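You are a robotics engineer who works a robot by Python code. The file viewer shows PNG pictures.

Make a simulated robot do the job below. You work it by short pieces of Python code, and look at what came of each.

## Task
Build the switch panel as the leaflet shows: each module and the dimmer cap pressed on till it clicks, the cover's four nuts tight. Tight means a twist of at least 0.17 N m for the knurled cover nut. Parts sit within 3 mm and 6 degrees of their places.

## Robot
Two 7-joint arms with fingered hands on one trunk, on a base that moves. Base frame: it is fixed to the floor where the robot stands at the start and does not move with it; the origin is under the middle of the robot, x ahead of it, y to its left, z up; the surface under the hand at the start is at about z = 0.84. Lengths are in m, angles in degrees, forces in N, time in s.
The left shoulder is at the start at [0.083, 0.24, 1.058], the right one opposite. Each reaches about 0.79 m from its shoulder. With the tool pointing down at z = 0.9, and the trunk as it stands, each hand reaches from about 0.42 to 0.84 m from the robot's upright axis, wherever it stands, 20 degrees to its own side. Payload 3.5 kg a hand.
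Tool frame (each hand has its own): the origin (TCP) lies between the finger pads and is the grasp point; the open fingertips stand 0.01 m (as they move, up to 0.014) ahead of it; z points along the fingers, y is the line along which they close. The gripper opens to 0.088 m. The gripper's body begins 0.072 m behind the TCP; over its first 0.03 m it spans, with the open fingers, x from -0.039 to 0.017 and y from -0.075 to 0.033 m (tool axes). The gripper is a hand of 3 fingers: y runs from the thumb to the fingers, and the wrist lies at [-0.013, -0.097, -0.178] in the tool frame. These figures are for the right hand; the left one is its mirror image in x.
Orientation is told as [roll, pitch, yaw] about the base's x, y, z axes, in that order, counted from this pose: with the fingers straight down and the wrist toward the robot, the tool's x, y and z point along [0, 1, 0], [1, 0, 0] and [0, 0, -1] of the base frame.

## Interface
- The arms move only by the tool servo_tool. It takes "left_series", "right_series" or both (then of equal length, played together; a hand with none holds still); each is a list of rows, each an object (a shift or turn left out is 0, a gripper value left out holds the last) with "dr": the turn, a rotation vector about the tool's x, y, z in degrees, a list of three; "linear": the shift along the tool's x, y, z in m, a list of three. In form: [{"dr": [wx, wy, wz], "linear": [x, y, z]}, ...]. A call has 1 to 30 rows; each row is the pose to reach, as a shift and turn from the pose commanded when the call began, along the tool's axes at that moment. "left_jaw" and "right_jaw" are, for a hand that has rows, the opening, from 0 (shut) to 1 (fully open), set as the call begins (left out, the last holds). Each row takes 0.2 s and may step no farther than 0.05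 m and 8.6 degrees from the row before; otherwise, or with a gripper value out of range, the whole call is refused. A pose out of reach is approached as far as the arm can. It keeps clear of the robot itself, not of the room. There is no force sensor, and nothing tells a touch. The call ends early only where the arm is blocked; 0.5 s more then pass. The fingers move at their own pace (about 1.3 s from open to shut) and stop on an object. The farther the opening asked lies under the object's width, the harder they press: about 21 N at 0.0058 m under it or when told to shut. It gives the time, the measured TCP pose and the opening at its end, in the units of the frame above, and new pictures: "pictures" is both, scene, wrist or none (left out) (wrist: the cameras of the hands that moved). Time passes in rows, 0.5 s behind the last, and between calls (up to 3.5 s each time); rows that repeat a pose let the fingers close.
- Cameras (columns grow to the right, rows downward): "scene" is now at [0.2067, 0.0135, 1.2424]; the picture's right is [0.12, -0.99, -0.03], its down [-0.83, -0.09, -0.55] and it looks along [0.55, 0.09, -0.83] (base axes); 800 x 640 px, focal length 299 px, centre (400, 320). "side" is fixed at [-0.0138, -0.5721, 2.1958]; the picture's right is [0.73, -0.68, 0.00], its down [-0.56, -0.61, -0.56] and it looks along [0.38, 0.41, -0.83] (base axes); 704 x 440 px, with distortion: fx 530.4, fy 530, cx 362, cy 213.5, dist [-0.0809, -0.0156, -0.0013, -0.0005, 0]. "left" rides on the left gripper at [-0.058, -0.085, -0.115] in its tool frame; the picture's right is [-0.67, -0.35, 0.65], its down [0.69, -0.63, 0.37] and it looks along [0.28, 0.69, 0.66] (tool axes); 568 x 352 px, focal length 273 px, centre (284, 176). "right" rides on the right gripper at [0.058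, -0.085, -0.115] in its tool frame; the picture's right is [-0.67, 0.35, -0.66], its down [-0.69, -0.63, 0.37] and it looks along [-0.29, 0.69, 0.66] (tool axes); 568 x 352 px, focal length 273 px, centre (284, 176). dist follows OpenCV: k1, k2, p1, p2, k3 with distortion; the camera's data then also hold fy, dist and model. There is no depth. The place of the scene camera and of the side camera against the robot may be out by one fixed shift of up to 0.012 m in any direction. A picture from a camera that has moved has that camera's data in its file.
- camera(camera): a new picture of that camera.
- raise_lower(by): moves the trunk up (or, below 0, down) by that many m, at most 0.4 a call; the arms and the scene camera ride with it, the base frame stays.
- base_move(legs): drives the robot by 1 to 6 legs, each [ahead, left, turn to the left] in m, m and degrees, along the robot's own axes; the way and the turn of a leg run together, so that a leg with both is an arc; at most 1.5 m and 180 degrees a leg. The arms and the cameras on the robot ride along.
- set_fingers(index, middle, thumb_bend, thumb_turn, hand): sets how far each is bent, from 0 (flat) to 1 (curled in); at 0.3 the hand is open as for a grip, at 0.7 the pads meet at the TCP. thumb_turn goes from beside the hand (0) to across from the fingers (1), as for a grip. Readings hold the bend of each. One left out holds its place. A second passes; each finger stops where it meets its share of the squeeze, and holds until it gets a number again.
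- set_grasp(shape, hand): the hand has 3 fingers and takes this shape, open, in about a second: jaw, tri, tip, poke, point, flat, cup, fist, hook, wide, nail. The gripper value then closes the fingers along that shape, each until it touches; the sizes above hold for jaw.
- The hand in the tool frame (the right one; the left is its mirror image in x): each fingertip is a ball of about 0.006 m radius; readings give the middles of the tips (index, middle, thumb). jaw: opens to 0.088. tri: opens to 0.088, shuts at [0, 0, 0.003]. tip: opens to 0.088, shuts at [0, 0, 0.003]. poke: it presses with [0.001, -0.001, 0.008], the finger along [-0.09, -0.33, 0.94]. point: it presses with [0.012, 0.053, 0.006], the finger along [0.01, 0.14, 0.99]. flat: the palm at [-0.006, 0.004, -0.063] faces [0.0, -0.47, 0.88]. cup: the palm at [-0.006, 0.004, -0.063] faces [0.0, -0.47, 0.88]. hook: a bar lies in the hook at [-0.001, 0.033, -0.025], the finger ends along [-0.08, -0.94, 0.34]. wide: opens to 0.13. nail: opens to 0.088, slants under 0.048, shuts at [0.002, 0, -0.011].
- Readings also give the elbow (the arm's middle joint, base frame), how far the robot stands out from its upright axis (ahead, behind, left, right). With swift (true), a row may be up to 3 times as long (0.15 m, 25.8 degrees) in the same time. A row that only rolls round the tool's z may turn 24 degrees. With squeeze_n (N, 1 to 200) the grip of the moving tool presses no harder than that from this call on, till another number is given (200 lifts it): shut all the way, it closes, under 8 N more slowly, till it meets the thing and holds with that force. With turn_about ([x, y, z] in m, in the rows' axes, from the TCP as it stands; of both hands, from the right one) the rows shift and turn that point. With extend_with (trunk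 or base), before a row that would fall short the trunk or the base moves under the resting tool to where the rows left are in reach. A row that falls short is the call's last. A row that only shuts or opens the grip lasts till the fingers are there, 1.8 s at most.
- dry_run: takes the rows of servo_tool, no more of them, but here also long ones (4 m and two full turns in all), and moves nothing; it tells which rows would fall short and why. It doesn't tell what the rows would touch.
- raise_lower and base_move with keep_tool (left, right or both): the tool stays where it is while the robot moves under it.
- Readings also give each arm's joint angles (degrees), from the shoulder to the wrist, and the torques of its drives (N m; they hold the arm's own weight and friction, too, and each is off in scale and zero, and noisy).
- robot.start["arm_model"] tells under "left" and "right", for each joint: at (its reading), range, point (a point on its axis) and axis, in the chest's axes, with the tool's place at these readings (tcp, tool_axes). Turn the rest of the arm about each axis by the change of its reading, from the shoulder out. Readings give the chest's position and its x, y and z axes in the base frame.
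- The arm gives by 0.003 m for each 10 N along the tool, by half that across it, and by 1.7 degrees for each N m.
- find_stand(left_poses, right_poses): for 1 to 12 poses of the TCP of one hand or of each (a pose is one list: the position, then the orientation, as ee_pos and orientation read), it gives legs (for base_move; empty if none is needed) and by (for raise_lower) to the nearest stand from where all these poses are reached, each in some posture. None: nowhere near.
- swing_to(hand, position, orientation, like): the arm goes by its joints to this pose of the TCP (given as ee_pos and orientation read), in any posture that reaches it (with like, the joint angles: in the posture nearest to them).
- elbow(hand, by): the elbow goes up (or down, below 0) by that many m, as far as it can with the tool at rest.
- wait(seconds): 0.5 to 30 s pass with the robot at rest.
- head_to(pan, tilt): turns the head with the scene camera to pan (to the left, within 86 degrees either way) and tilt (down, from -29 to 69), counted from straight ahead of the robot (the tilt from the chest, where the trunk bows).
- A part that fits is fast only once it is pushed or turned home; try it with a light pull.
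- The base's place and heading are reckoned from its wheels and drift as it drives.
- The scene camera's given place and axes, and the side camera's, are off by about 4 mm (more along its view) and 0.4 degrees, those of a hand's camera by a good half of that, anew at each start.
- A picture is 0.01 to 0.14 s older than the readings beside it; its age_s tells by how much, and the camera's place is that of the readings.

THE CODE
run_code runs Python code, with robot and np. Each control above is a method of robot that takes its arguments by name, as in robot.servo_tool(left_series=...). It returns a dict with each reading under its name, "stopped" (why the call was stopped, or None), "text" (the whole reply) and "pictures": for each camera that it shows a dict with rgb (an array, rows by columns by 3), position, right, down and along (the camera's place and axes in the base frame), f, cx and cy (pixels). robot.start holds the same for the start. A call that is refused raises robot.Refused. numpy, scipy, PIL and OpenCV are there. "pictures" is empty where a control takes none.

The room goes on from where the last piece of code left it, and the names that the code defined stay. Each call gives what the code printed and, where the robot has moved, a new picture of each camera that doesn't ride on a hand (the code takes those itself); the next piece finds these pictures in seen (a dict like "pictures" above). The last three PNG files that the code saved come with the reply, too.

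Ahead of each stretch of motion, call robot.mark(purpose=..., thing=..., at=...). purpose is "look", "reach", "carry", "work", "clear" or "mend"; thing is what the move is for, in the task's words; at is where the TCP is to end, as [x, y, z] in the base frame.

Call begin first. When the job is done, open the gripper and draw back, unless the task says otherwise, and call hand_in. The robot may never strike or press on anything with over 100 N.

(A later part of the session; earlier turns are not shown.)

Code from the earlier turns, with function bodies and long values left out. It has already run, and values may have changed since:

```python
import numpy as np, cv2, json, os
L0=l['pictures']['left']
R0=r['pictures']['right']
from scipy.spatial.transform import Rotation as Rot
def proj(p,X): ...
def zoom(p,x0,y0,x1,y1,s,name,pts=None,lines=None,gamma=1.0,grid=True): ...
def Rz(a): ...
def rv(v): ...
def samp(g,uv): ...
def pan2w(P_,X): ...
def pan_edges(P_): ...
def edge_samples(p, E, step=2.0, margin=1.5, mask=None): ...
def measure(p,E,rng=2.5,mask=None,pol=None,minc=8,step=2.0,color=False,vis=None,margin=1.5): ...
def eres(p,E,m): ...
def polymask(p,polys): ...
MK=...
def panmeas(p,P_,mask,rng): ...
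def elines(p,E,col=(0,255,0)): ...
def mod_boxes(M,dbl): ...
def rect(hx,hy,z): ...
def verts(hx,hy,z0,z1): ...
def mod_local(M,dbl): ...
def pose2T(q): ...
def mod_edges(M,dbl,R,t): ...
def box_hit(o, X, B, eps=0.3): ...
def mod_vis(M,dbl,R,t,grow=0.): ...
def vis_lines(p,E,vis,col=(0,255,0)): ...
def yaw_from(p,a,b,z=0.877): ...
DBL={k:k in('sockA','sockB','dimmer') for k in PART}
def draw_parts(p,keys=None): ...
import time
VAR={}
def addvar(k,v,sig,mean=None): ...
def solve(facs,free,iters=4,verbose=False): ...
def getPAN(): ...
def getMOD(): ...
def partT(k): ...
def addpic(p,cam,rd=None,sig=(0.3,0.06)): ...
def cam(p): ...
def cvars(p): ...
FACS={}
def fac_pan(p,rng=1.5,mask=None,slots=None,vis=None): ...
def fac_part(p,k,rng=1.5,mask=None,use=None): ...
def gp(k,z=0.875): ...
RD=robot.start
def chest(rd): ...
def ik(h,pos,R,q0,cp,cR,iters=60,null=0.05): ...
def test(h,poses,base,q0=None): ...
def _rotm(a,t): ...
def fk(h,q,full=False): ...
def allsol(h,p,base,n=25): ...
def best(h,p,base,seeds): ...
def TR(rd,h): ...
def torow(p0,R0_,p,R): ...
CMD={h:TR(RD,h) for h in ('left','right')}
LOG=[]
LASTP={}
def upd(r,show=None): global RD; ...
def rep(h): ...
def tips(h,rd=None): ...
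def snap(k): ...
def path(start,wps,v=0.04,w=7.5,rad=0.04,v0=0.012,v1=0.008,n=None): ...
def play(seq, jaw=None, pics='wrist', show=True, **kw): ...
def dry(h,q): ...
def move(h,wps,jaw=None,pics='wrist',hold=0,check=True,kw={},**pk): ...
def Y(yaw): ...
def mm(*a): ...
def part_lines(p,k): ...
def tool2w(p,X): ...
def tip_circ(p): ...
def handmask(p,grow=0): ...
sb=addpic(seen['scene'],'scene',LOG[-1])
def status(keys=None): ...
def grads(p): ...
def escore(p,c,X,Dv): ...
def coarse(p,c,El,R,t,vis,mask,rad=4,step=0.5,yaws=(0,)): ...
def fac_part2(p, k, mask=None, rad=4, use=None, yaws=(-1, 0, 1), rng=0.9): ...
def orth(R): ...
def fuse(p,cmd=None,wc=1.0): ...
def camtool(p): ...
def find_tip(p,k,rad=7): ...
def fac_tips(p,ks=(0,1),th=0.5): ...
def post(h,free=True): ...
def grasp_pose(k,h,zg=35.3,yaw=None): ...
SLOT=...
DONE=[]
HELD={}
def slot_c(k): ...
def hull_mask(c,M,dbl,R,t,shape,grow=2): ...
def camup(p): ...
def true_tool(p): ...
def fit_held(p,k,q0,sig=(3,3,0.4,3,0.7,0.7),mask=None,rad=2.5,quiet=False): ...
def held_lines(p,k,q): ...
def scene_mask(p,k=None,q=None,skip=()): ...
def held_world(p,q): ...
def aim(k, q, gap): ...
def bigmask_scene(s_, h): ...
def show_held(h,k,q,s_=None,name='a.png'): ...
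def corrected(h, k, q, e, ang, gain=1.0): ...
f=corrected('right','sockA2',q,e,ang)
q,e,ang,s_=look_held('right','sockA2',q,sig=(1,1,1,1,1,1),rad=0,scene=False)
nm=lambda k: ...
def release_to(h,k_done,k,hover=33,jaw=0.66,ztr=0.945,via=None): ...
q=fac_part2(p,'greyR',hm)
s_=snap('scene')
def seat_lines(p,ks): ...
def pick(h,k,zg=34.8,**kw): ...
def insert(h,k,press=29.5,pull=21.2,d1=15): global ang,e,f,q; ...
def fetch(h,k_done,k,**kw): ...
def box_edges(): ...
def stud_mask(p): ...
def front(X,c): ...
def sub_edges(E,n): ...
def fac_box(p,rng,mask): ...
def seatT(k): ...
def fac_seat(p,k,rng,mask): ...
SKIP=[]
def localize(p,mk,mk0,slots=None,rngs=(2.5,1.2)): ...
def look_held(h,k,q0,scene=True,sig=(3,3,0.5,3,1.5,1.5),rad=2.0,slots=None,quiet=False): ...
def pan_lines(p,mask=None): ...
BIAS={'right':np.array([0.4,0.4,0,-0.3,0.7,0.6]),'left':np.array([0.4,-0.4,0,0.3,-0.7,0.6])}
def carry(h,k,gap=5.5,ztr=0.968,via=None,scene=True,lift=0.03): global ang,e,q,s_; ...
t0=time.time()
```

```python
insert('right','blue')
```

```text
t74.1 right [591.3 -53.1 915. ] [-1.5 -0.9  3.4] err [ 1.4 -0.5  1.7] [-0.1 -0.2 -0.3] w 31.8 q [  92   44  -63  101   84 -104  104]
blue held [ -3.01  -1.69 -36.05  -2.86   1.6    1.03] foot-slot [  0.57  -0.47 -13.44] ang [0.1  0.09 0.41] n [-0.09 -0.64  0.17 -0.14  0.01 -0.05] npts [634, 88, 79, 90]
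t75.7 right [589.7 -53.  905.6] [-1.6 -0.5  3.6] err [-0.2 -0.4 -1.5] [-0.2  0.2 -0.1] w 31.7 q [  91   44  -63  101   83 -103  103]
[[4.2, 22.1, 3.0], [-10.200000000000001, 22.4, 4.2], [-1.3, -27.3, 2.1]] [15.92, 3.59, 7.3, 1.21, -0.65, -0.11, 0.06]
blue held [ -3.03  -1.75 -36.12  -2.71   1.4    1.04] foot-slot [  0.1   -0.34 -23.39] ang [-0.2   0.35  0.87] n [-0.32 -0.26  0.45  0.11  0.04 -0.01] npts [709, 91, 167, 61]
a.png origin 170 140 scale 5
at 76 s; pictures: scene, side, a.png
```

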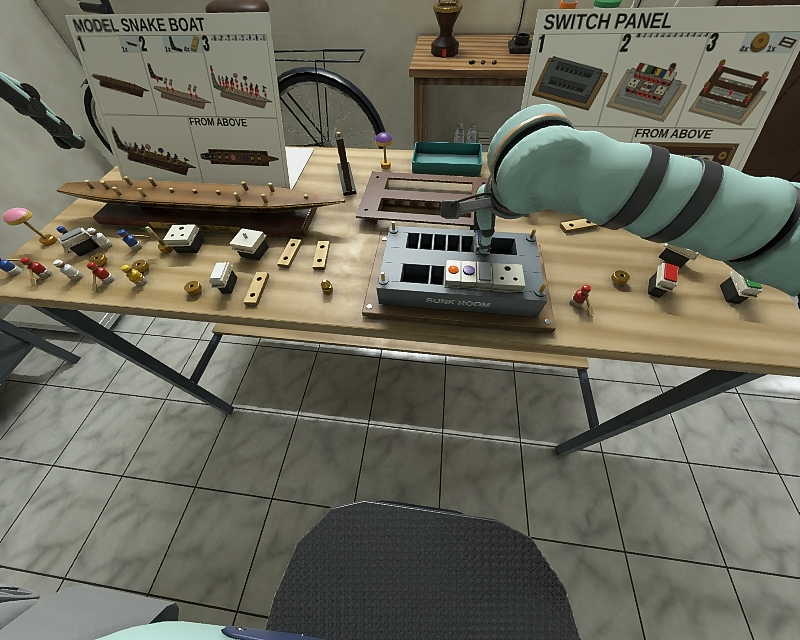

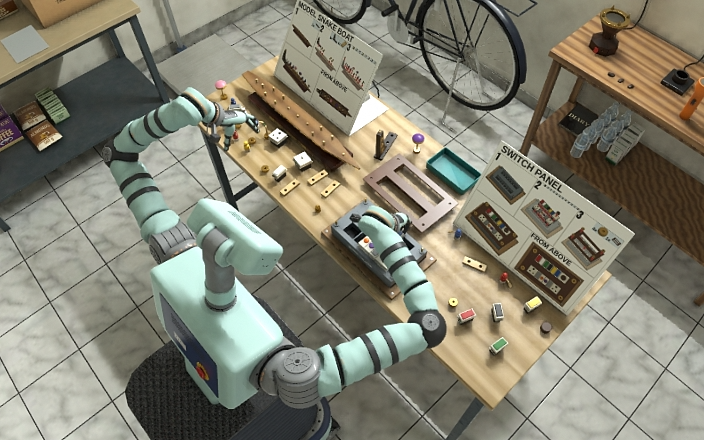

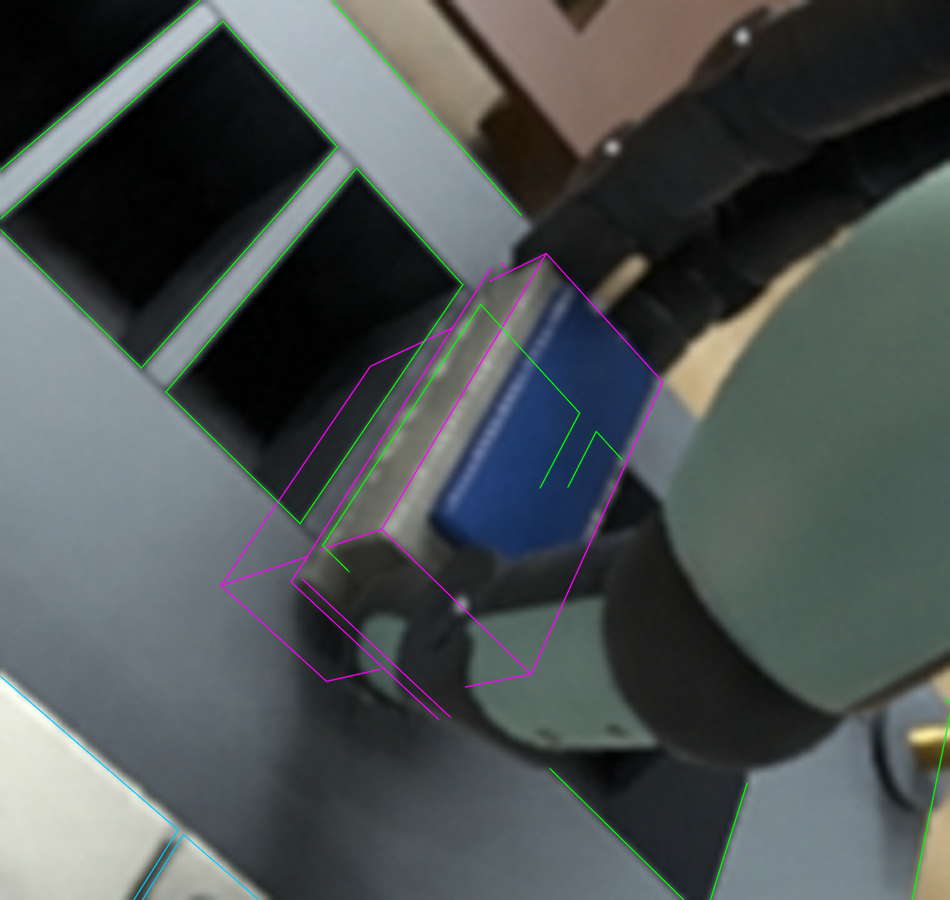

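```python
fetch('right','blue','yellow'); pick('right','yellow',zg=34.0); carry('right','yellow')
```

```text
t80.8 right [ 724.6 -448.9  909.7] [ -0.1   0.  -13.7] err [-1.   1.   0.3] [-0.1  0.  -0.1] w 57.5 q [ 80  61 -45  49  85 -75  39]
yellow score 0.65 alone [ 723.81 -451.44  841.19  -13.02] was [ 724.39 -451.65  -13.65] n 193 rms 0.24
tip 51 0 0.34 4.6 [-0.5 -1. ]
tip 51 1 0.49 4.6 [0.75 0.75]
b.png origin 170 150 scale 5
t82.1 right [ 725.  -449.5  875.9] [ -0.1  -0.1 -13.1] err [-0.1  0.2  0.8] [-0.1 -0.1 -0.1] w 57.5 q [ 77  60 -45  48  83 -70  38]
yellow score 0.63 alone [ 723.5  -451.68  840.61  -13.  ] was [ 723.84 -451.47  -13.03] n 169 rms 0.23
t83.4 right [ 725.3 -449.1  875.5] [  0.   -0.1 -13.1] err [0.2 0.6 0.4] [-0.  -0.1 -0.1] w 38.1 q [ 77  60 -45  49  83 -70  38]
[[5.3, 23.0, 2.7], [-9.4, 24.8, 2.9], [-0.1, -26.700000000000003, 2.2]] [0.54, 0.54, 0.51, 1.0]
held yellow [ -1.56  -2.13 -34.86   0.38   0.18   0.17] score 0.60 n 146 rms 0.17
t87.9 right [589.9 -30.1 932.4] [-0.7 -0.8 -0.1] err [ 0.8  0.5 -0.2] [ 0.2 -0.  -0.1] w 33.5 q [  96   41  -63   99   88 -109  110]
[[5.3, 23.0, 2.7], [-9.4, 24.8, 2.9], [-0.3, -26.1, 1.4]] [0.55, 0.53, 0.55, 1.0]
yellow held [ -1.99  -0.99 -34.99   0.2    1.77   1.61] foot-slot [-0.77  0.75  5.92] ang [1.1  0.72 0.12] n [ 0.29  0.41 -0.38  0.09  0.03  0.02] npts [612, 89, 89, 160, 34]
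a.png origin 170 140 scale 5
a.png origin 439 196 scale 12
at 88 s; pictures: scene, side, b.png, a.png
```

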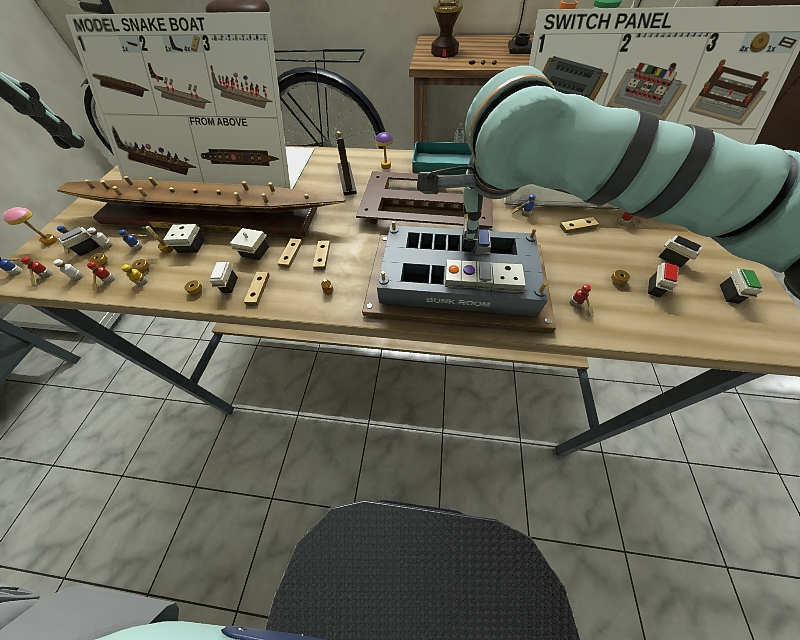

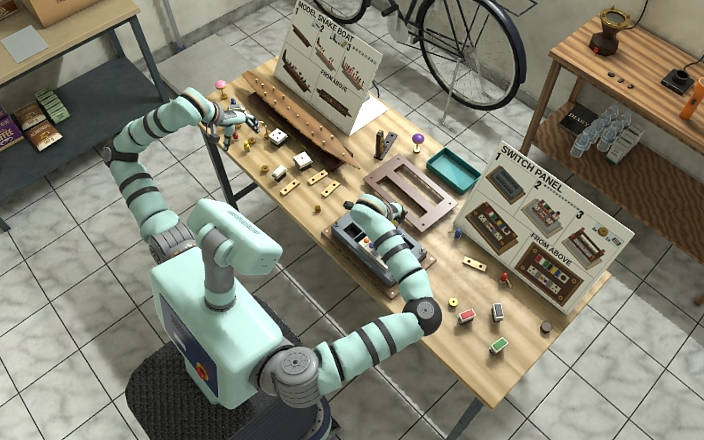

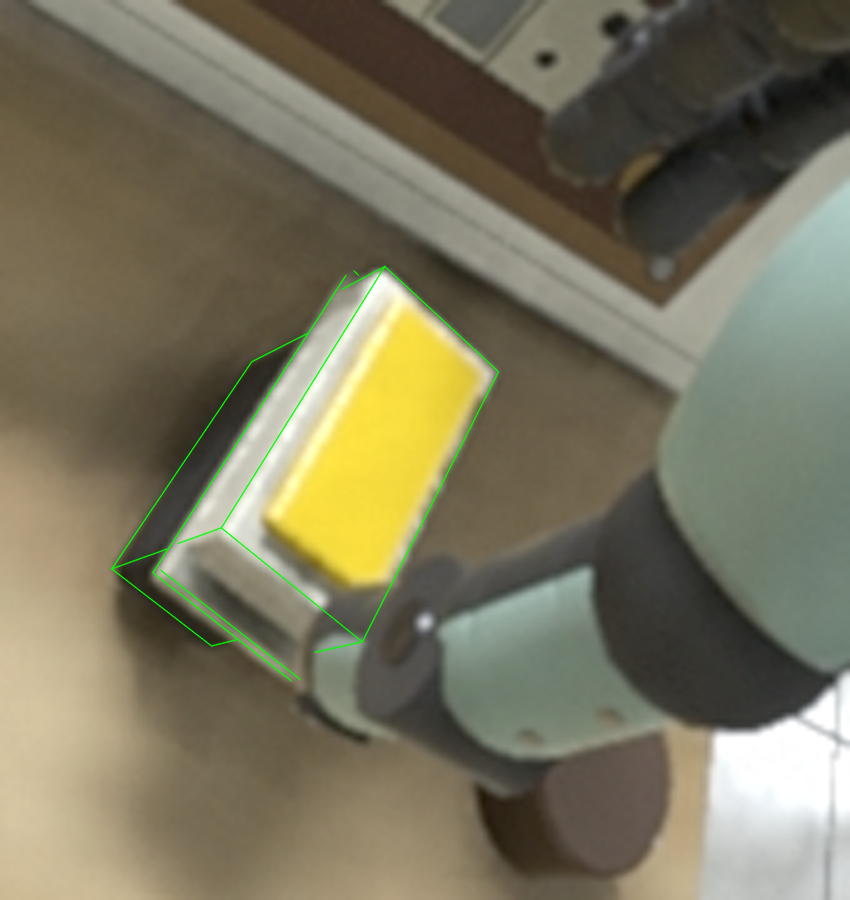

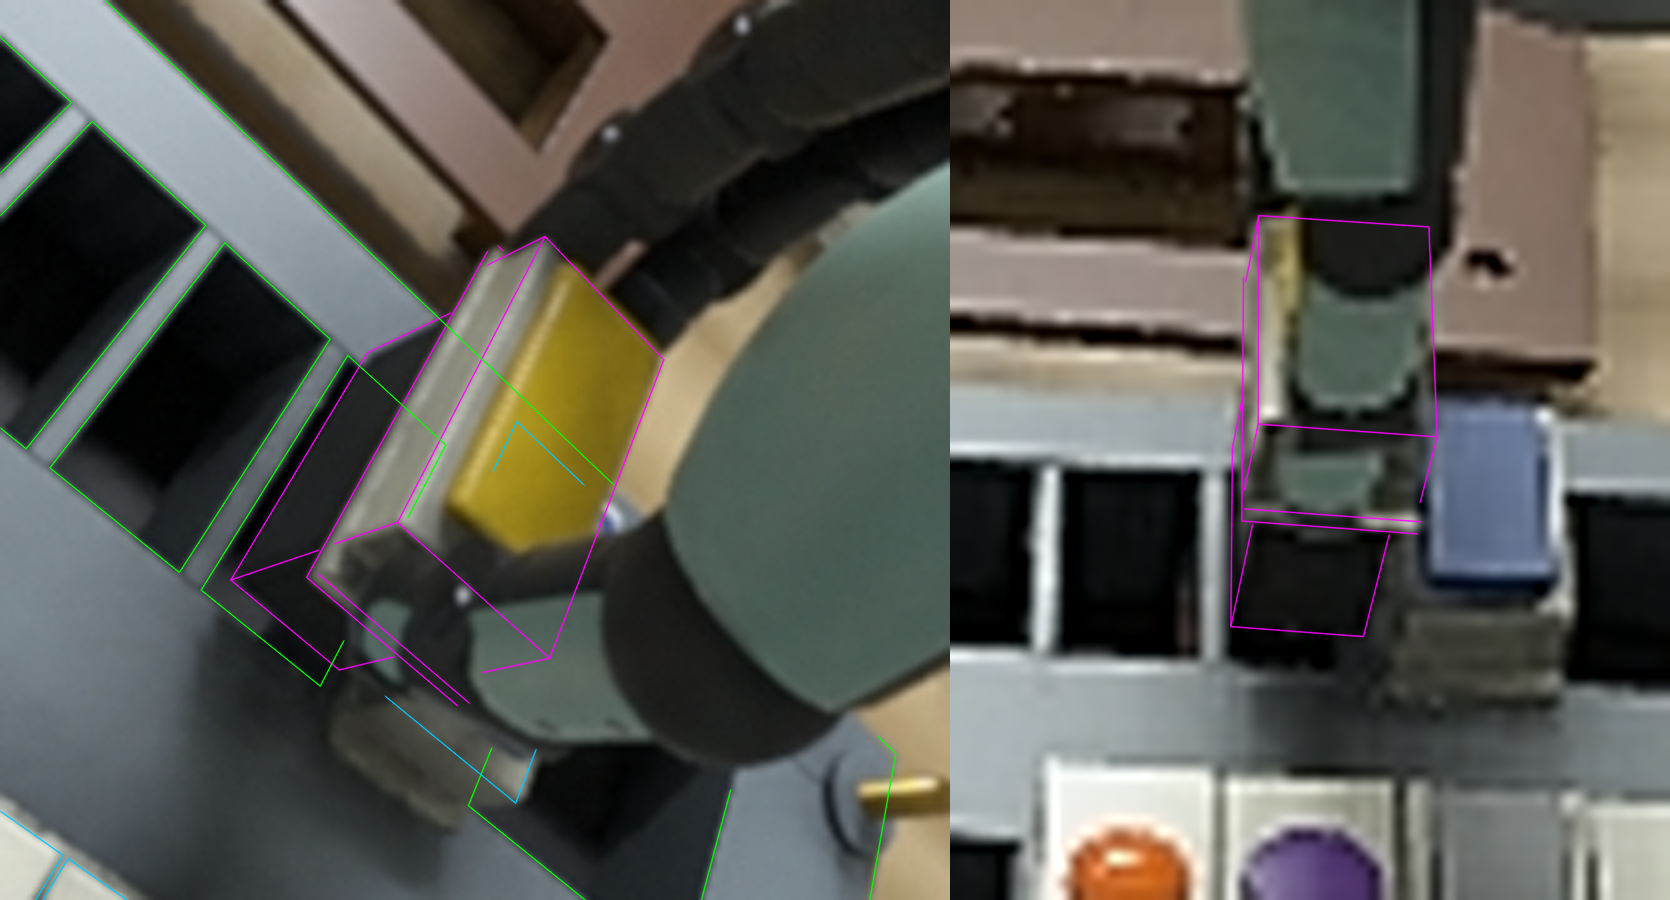

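```python
pprev=LASTP['right']; sprev=s_
insert('right','yellow')
zoom(pprev,100,110,260,280,7,'b.png',gamma=0.4);
zoom(sb,430,225,490,260,18,'c.png',gamma=0.4);
```

```text
t89.4 right [589.4 -31.4 914.8] [-1.6 -1.4  0. ] err [-0.2 -0.6  3.2] [ 0.2 -0.   0.1] w 33.6 q [  94   40  -64   99   84 -108  110]
yellow held [ -1.81  -0.99 -34.94  -0.1    1.71   1.57] foot-slot [  0.53  -0.46 -14.34] ang [ 0.08  0.21 -0.24] n [-0.58 -0.33  0.35 -0.09  0.01 -0.07] npts [537, 94, 71, 93]
a.png origin 170 140 scale 5
Traceback (most recent call last):
  File "code43", line 3, in <module>
    insert('right','yellow')
    ~~~~~~^^^^^^^^^^^^^^^^^^
  File "code35", line 9, in insert
    if dz>2.2 or e1[2]>-d1+2.2: show_held(h,k,q1); raise RuntimeError('catches')
                                                   ^^^^^^^^^^^^^^^^^^^^^^^^^^^^^
RuntimeError: catches
at 89 s; pictures: scene, side, a.png
```

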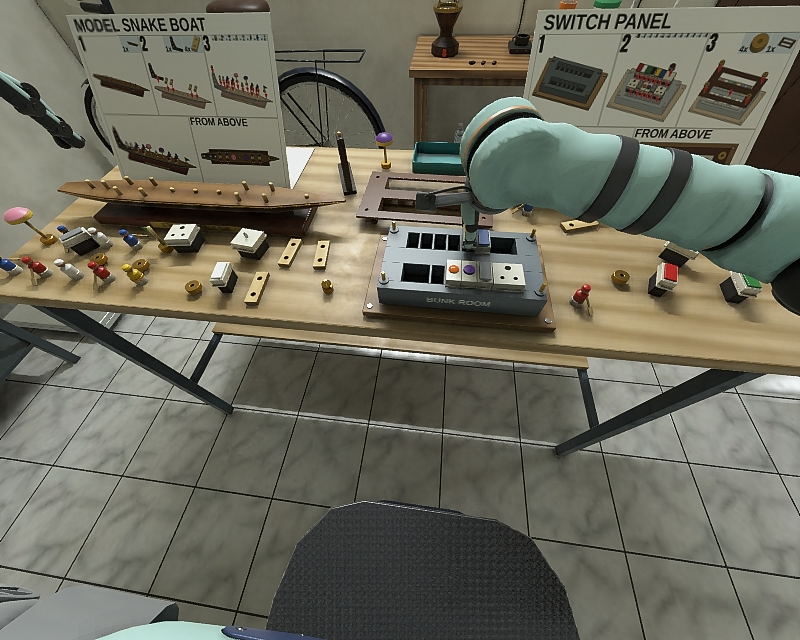

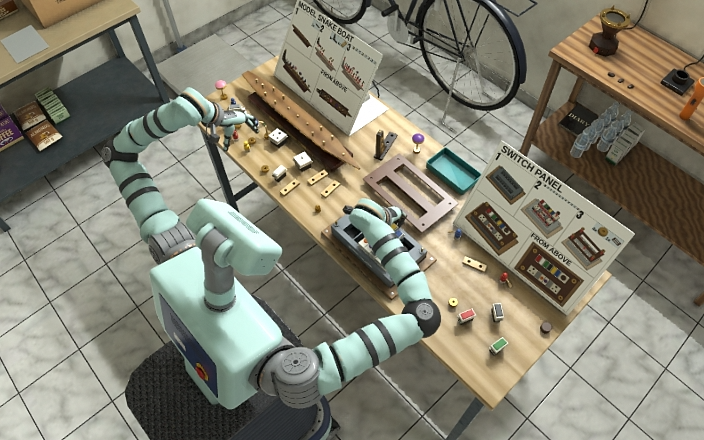

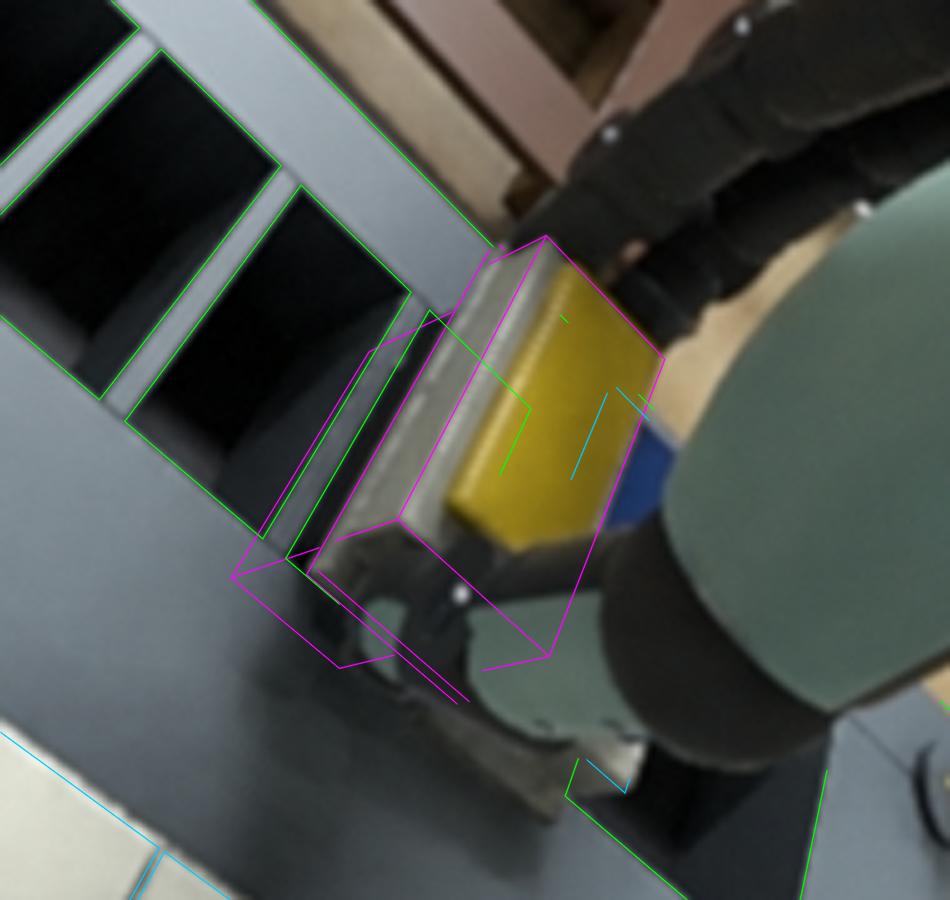

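```python
for l in LOG[-3:]: print(l['t'],l['right_joint torques'])
def press_home(h,k,press=29.5,pull=21.0):
    global q,e,ang
    robot.mark(purpose='work',thing=nm(k),at=list(f(23.5)[0]))
    t0=np.array(RD[h+'_joint torques'])
    play({h:[f(d) for d in (20,24,27.5,press,press,25,pull)]})
    p=post(h,False); print(tips(h).round(1).tolist(),'torque change',(np.array(RD[h+'_joint torques'])-t0).round(1))
    q,e,ang,_=look_held(h,k,q,scene=False,sig=(0.6,0.6,0.6,0.6,0.5,0.5),rad=0); show_held(h,k,q)
def insert(h,k,d1=15,**kw):
    global q,e,ang,f
    f=corrected(h,k,q,e,ang,gain=0.8); z0=e[2]; t0=np.array(RD[h+'_joint torques'])
    robot.mark(purpose='carry',thing=nm(k),at=list(f(23.5)[0]))
    play({h:[f(d) for d in (-min(z0-0.5,3.2),-1,3,9,d1)]})
    p=post(h,False); print('torque change',(np.array(RD[h+'_joint torques'])-t0).round(1))
    q,e1,a1,_=look_held(h,k,q,scene=False,sig=(0.6,0.6,0.6,0.6,0.5,0.5),rad=0)
    if e1[2]>-d1+2.4: show_held(h,k,q); raise RuntimeError('catches')
    press_home(h,k,**kw)
if LOG[-2]['right_joint torques'][0]-RD['right_joint torques'][0]<2: press_home('right','yellow')
zoom(pprev,100,110,260,280,6,'b.png',gamma=0.4);
zoom(sb,430,225,490,260,18,'c.png',gamma=0.4);
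```

```text
83.4 [13.29, 7.1, 3.57, 1.38, -0.03, 0.05, 0.09]
87.9 [13.14, 3.86, 5.51, 0.17, -0.36, -0.15, 0.05]
89.4 [11.67, 3.57, 4.56, -0.13, -0.38, -0.36, 0.02]
t91.0 right [588.5 -31.4 903.5] [-1.5 -1.3  0.2] err [-1.1 -0.6 -2.1] [0.3 0.1 0.3] w 33.1 q [  93   40  -65   99   84 -107  110]
[[5.3, 23.0, 2.7], [-8.7, 23.7, 3.7], [0.9, -25.9, 1.9]] torque change [ 3.8  1.3  2.4  0.  -0.8 -0.2  0.1]
yellow held [ -1.99  -0.63 -35.22  -0.09   1.65   1.52] foot-slot [  0.16  -0.04 -23.56] ang [ 0.07  0.04 -0.07] n [-0.32  0.14 -0.83  0.14  0.22  0.04] npts [625, 96, 110, 48]
a.png origin 170 140 scale 5
b.png origin 100 110 scale 6
c.png origin 430 225 scale 18
at 91 s; pictures: scene, side, a.png, b.png, c.png
```

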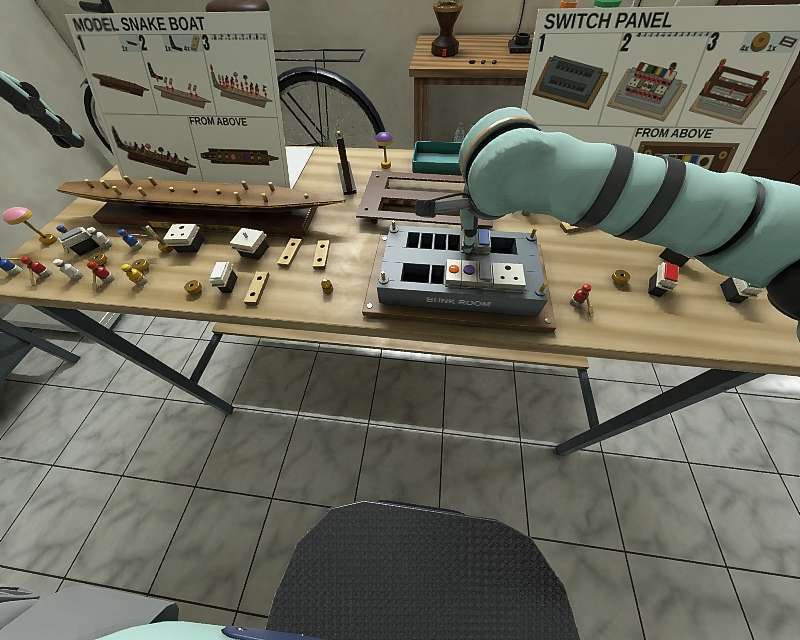

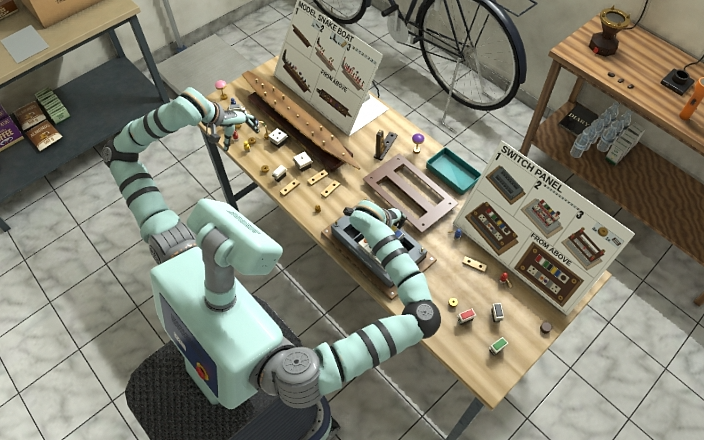

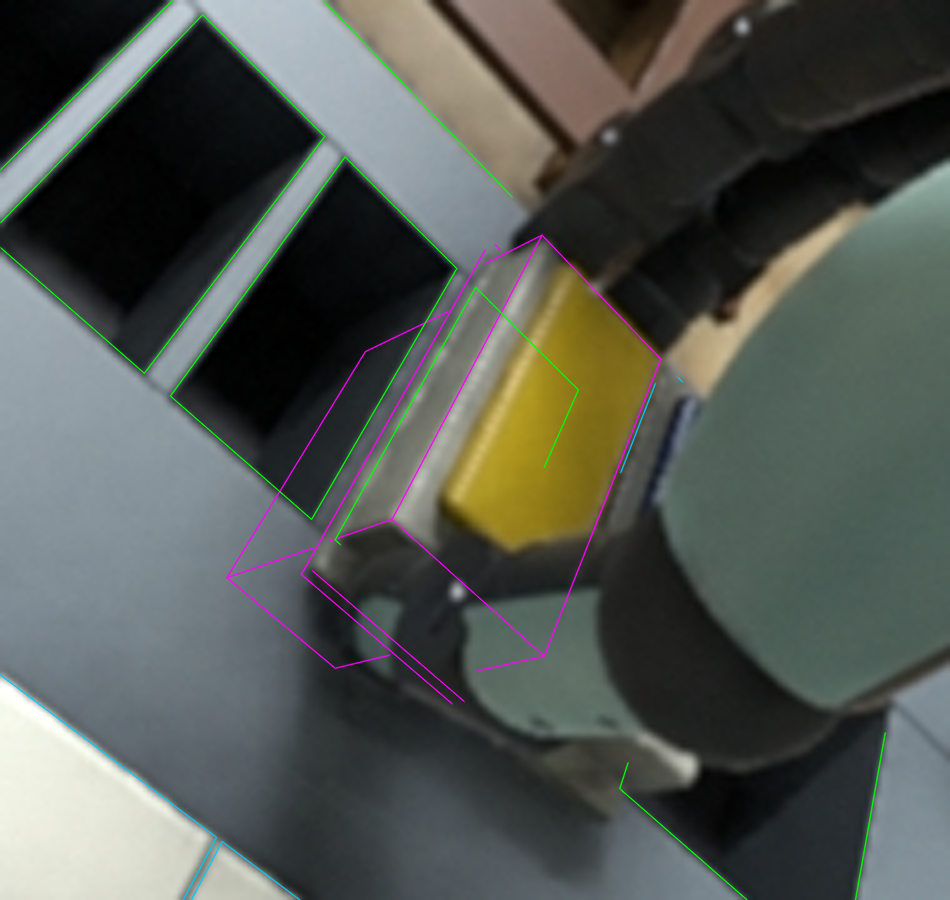

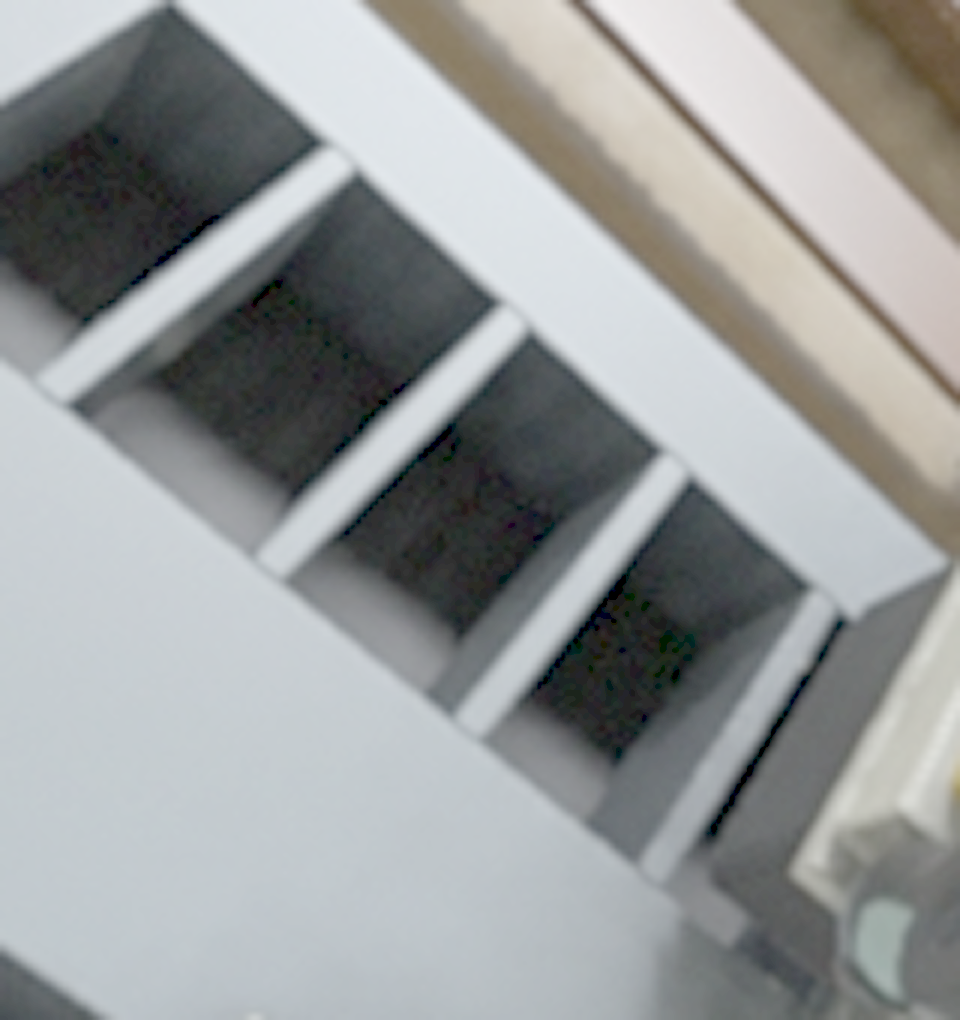

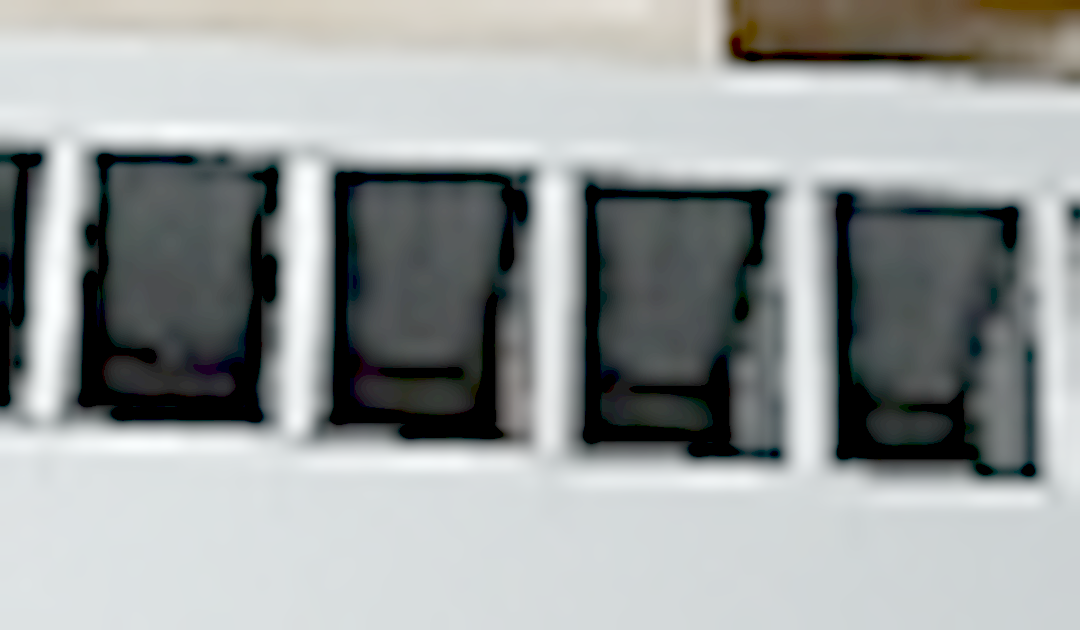

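```python
fetch('right','yellow','black'); pick('right','black',zg=34.0); carry('right','black')
```

```text
t95.8 right [ 635.6 -396.   909.7] [-0.1  0.  49.4] err [0.3 0.6 0.3] [-0.1 -0.1 -0.3] w 58.4 q [ 68  68 -31  62 127 -92 -19]
black score 0.53 alone [ 635.99 -398.71  840.84   49.24] was [ 636.34 -398.51   49.69] n 162 rms 0.26
tip 58 0 0.72 5.2 [-1.25 -1.5 ]
tip 58 1 0.59 4.6 [-1.5   1.25]
b.png origin 170 150 scale 5
t97.1 right [ 635.  -396.7  875.4] [-0.1  0.  49.4] err [0.1 0.1 0.3] [-0.1 -0.1  0.2] w 58.4 q [ 64  66 -30  62 124 -88 -22]
black score 0.52 alone [ 637.18 -398.82  839.73   49.7 ] was [ 635.85 -398.74   49.22] n 137 rms 0.33
t98.4 right [ 635.1 -396.4  875.7] [-0.1  0.  49.4] err [0.2 0.4 0.6] [-0.1 -0.1  0.2] w 37.5 q [ 64  66 -30  62 124 -88 -22]
[[4.6, 23.099999999999998, 2.5], [-9.1, 24.0, 3.9], [-0.5, -28.400000000000002, 3.1]] [0.54, 0.54, 0.52, 1.0]
held black [ -2.56  -1.29 -34.61  -0.66   0.33  -0.08] score 0.56 n 150 rms 0.38
t102.5 right [589.1  -7.8 933.2] [-1.3 -0.2  0.9] err [-1.2  0.6  0.9] [-0.3  0.3 -0.1] w 31.4 q [ 100   38  -67   95   89 -106  110]
[[5.4, 23.3, 2.9], [-9.1, 24.0, 3.9], [0.2, -26.4, 3.4]] [0.55, 0.53, 0.55, 1.0]
black held [ -2.73  -1.15 -34.78   0.09   0.9    1.45] foot-slot [-1.24 -0.75  5.17] ang [-0.3   1.05  0.99] n [-0.47  0.82 -0.24  0.08  0.05  0.01] npts [529, 92, 76, 141, 24]
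a.png origin 170 140 scale 5
a.png origin 425 196 scale 12
at 103 s; pictures: scene, side, b.png, a.png
```

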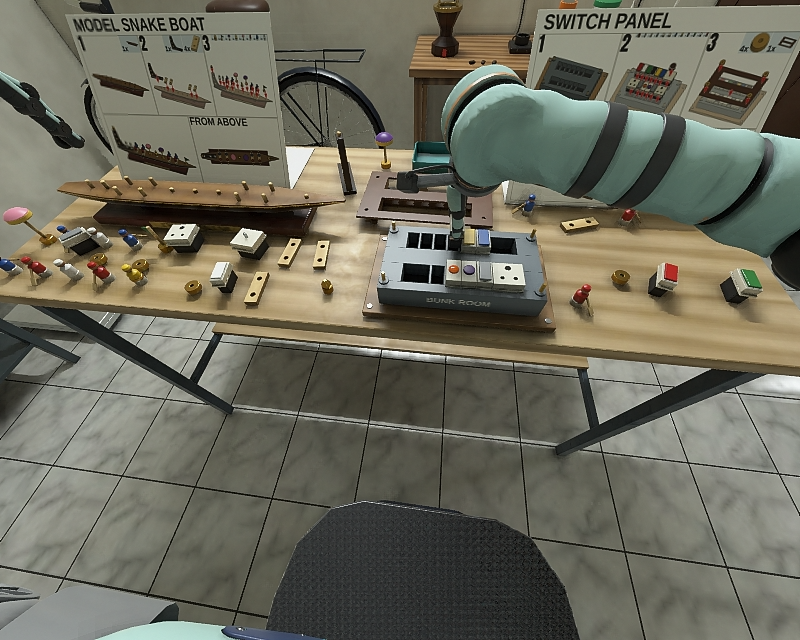

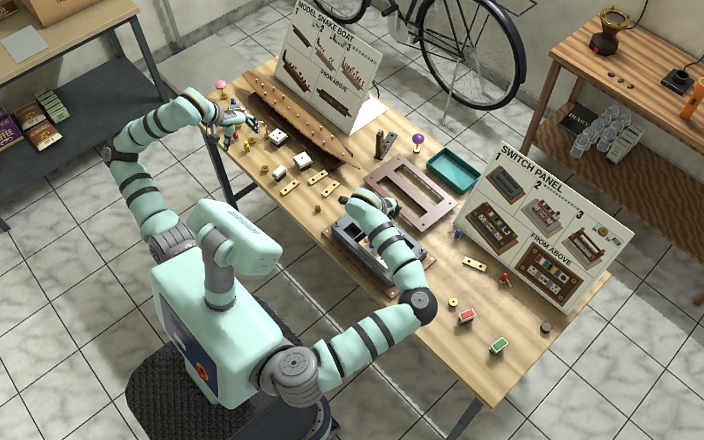

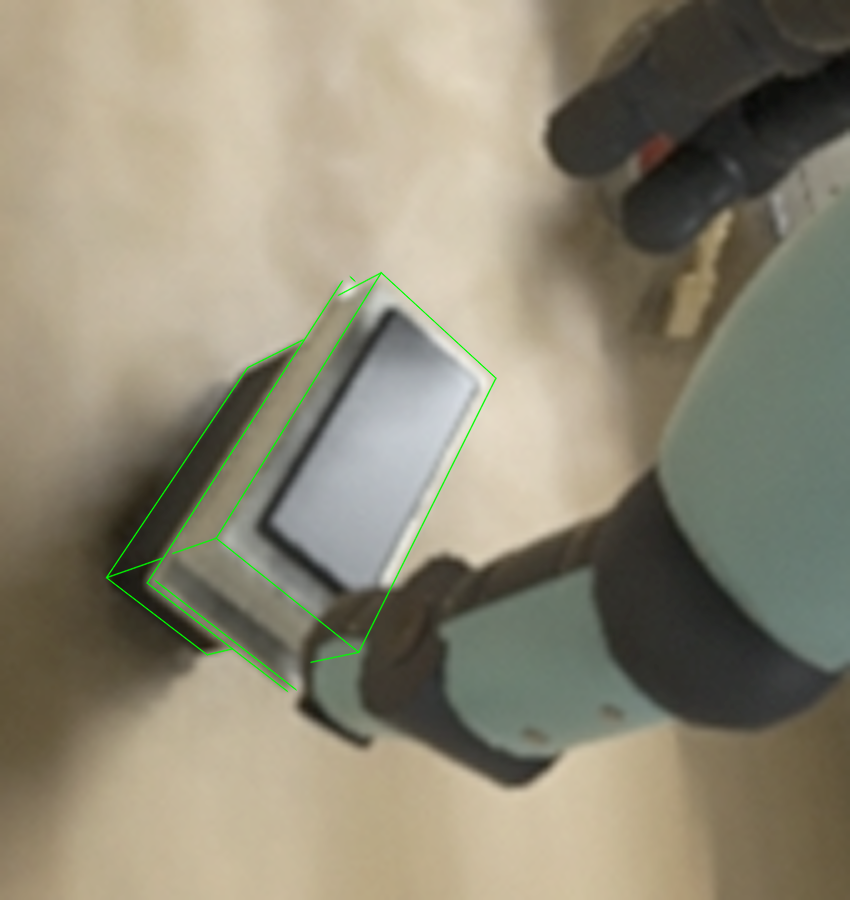

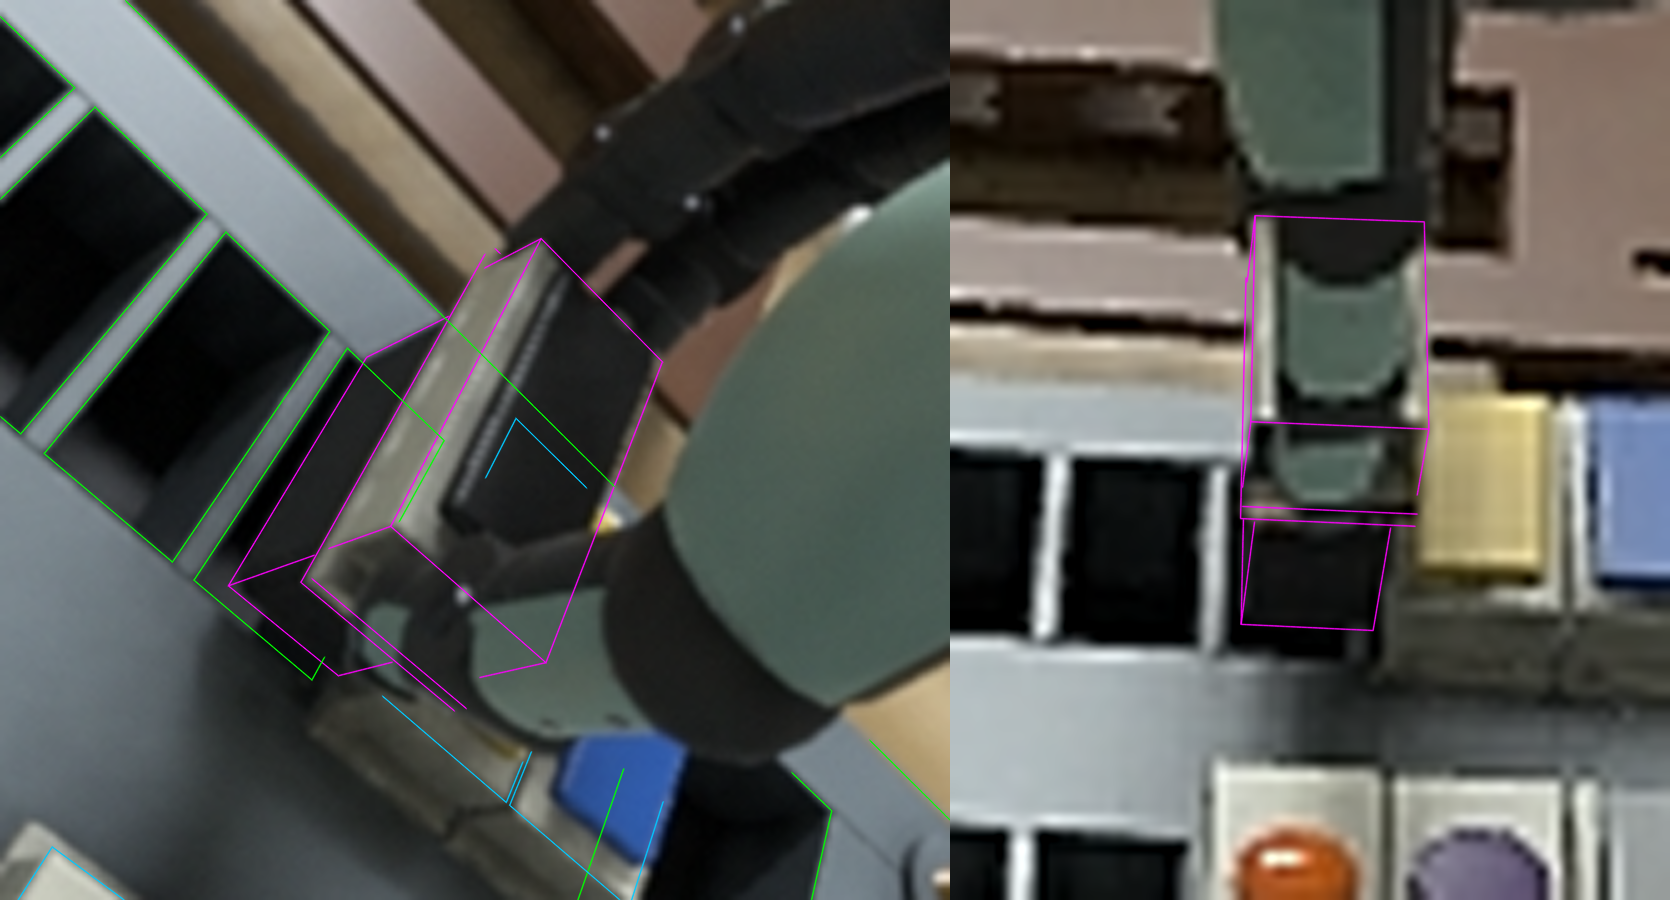

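```python
e=e+[0.35,-0.2,0]; insert('right','black')
```

```text
t103.9 right [589.6  -8.5 913.1] [-0.9 -1.4  0.1] err [-1.1 -0.9  0.9] [-0.1 -0.1  0.1] w 31.2 q [  98   37  -68   96   85 -105  112]
torque change [-1.1 -0.1 -0.7 -0.1  0.1 -0.1  0. ]
black held [ -2.78  -1.05 -34.9    0.43   0.58   1.52] foot-slot [ -0.29  -0.1  -13.32] ang [-0.26 -0.21  0.48] n [-0.17 -0.07 -0.58  0.23  0.12  0.01] npts [497, 86, 77, 91]
t105.7 right [589.7  -7.8 904.2] [-0.8 -1.3  0.3] err [-1.  -0.2 -2. ] [0.  0.  0.3] w 31.0 q [  97   37  -68   96   84 -104  112]
[[5.1, 22.4, 2.8], [-9.2, 22.6, 4.0], [1.1, -27.6, 3.4]] torque change [ 4.4  1.3  2.4 -0.3 -0.9 -0.3  0. ]
black held [ -2.62  -1.23 -34.61  -0.36   0.62   1.36] foot-slot [  0.22  -0.52 -22.34] ang [-0.16 -0.17 -0.24] n [ 0.08  0.84 -0.47  0.17  0.16  0.13] npts [520, 99, 76, 66]
a.png origin 170 140 scale 5
at 106 s; pictures: scene, side, a.png
```

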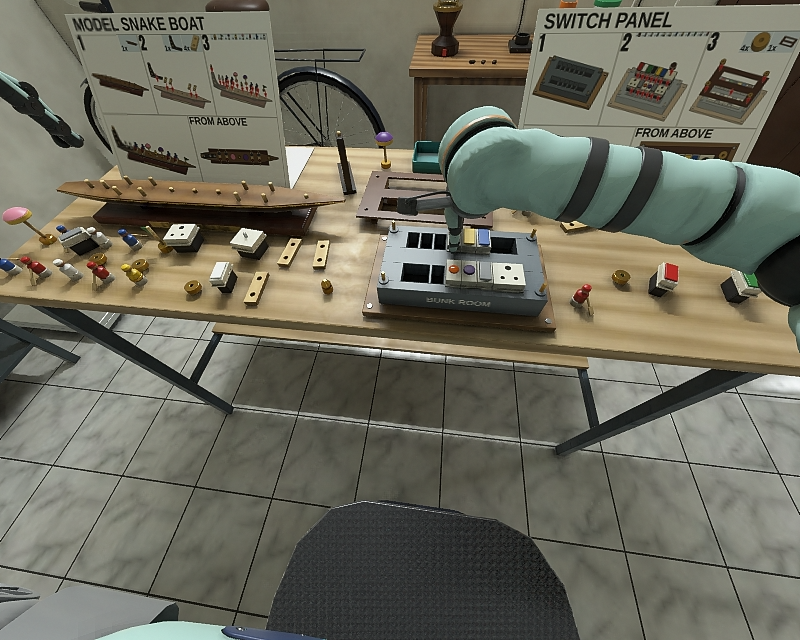

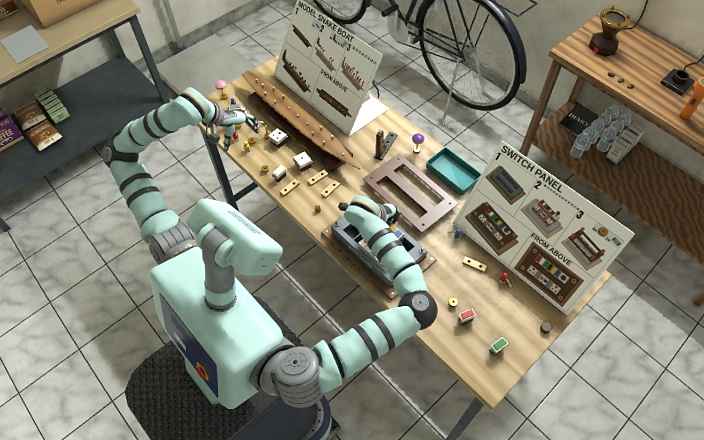

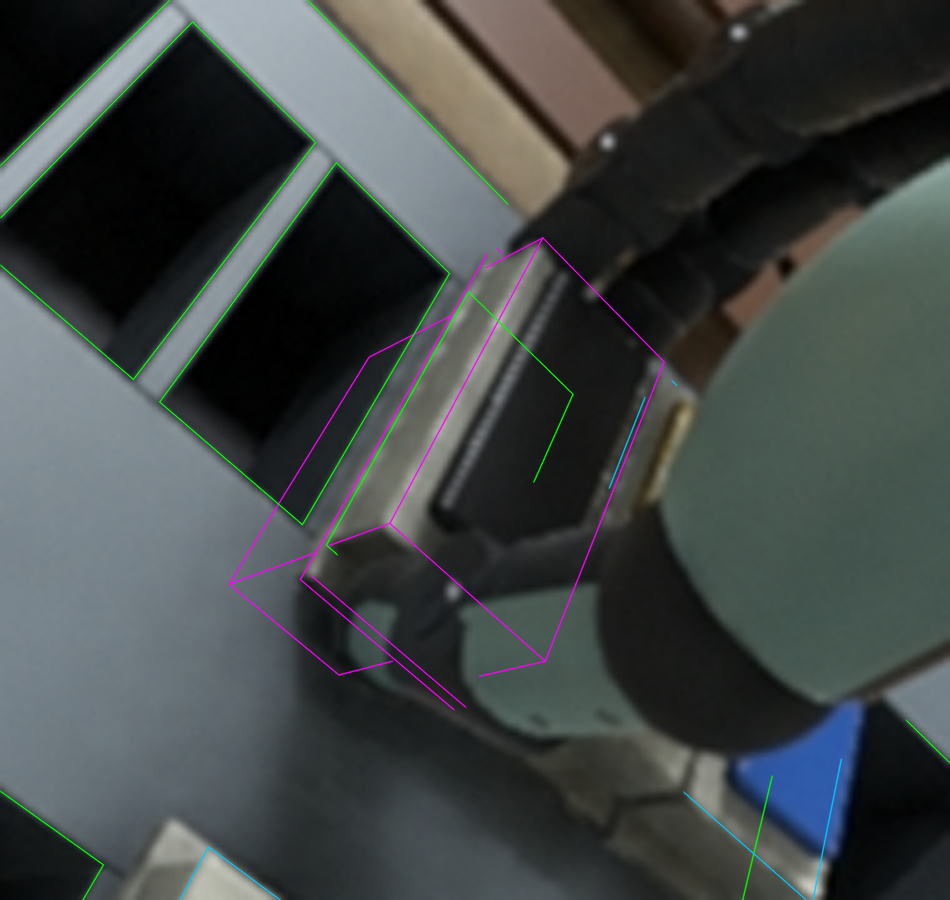

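```python
fetch('right','black','green')
s1=snap('scene'); SKIP[:]=[]; Fs=localize(s1,bigmask_scene(s1,'right')|scene_mask(s1),bigmask_scene(s1,'right'),rngs=(1.5,1.2))
zoom(s1,420,215,550,305,10,'c.png',lines=pan_lines(s1));
pick('right','green',zg=33.8); carry('right','green')
```

```text
t111.1 right [ 565.3 -461.6  909.8] [ 0.1  0.2 -8.1] err [ 0.  -1.8  0.4] [0.1 0.2 0.2] w 56.7 q [ 62  98 -50  98  96 -60  51]
green score 0.62 alone [ 564.37 -461.63  840.81   -8.26] was [ 564.2  -461.63   -8.34] n 188 rms 0.22
tip 65 0 0.81 5.2 [ 0.5  -0.25]
tip 65 1 0.81 5.2 [-0.75 -1.  ]
b.png origin 170 150 scale 5
c.png origin 420 215 scale 10
t112.3 right [ 565.9 -459.6  873.7] [ 0.1  0.2 -8.1] err [ 0.6  0.1 -1.2] [0.1 0.2 0.2] w 56.7 q [ 59  96 -52  99  90 -56  52]
green score 0.66 alone [ 565.61 -462.25  838.55   -8.05] was [ 564.25 -461.52   -8.27] n 193 rms 0.26
t113.6 right [ 565.1 -459.7  876.7] [ 0.1  0.2 -8.1] err [-0.2 -0.   1.8] [0.1 0.2 0.2] w 38.2 q [ 59  97 -52  99  91 -56  52]
[[5.4, 24.299999999999997, 2.6], [-8.1, 24.9, 2.7], [-0.2, -25.3, 1.8]] [0.53, 0.53, 0.52, 1.0]
held green [ -1.04  -1.83 -34.64  -0.44   0.08   0.14] score 0.67 n 157 rms 0.22
t118.0 right [589.2  13.9 932.1] [-0.7 -0.9  0.8] err [ 0.6 -1.1 -0.3] [ 0.1 -0.2 -0. ] w 33.1 q [ 100   34  -67   92   88 -107  111]
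[[3.9, 23.900000000000002, 2.6], [-10.7, 24.5, 3.1], [-1.2, -25.1, 2.5]] [0.54, 0.54, 0.56, 1.0]
green held [ -0.84  -2.37 -34.82  -0.62   0.58   0.19] foot-slot [ 0.64 -1.32  5.43] ang [ 0.02 -0.69  0.24] n [ 0.36  0.13 -0.56  0.16 -0.06  0.03] npts [405, 96, 44, 142, 16]
a.png origin 170 140 scale 5
a.png origin 412 194 scale 12
at 118 s; pictures: scene, side, b.png, c.png, a.png
```

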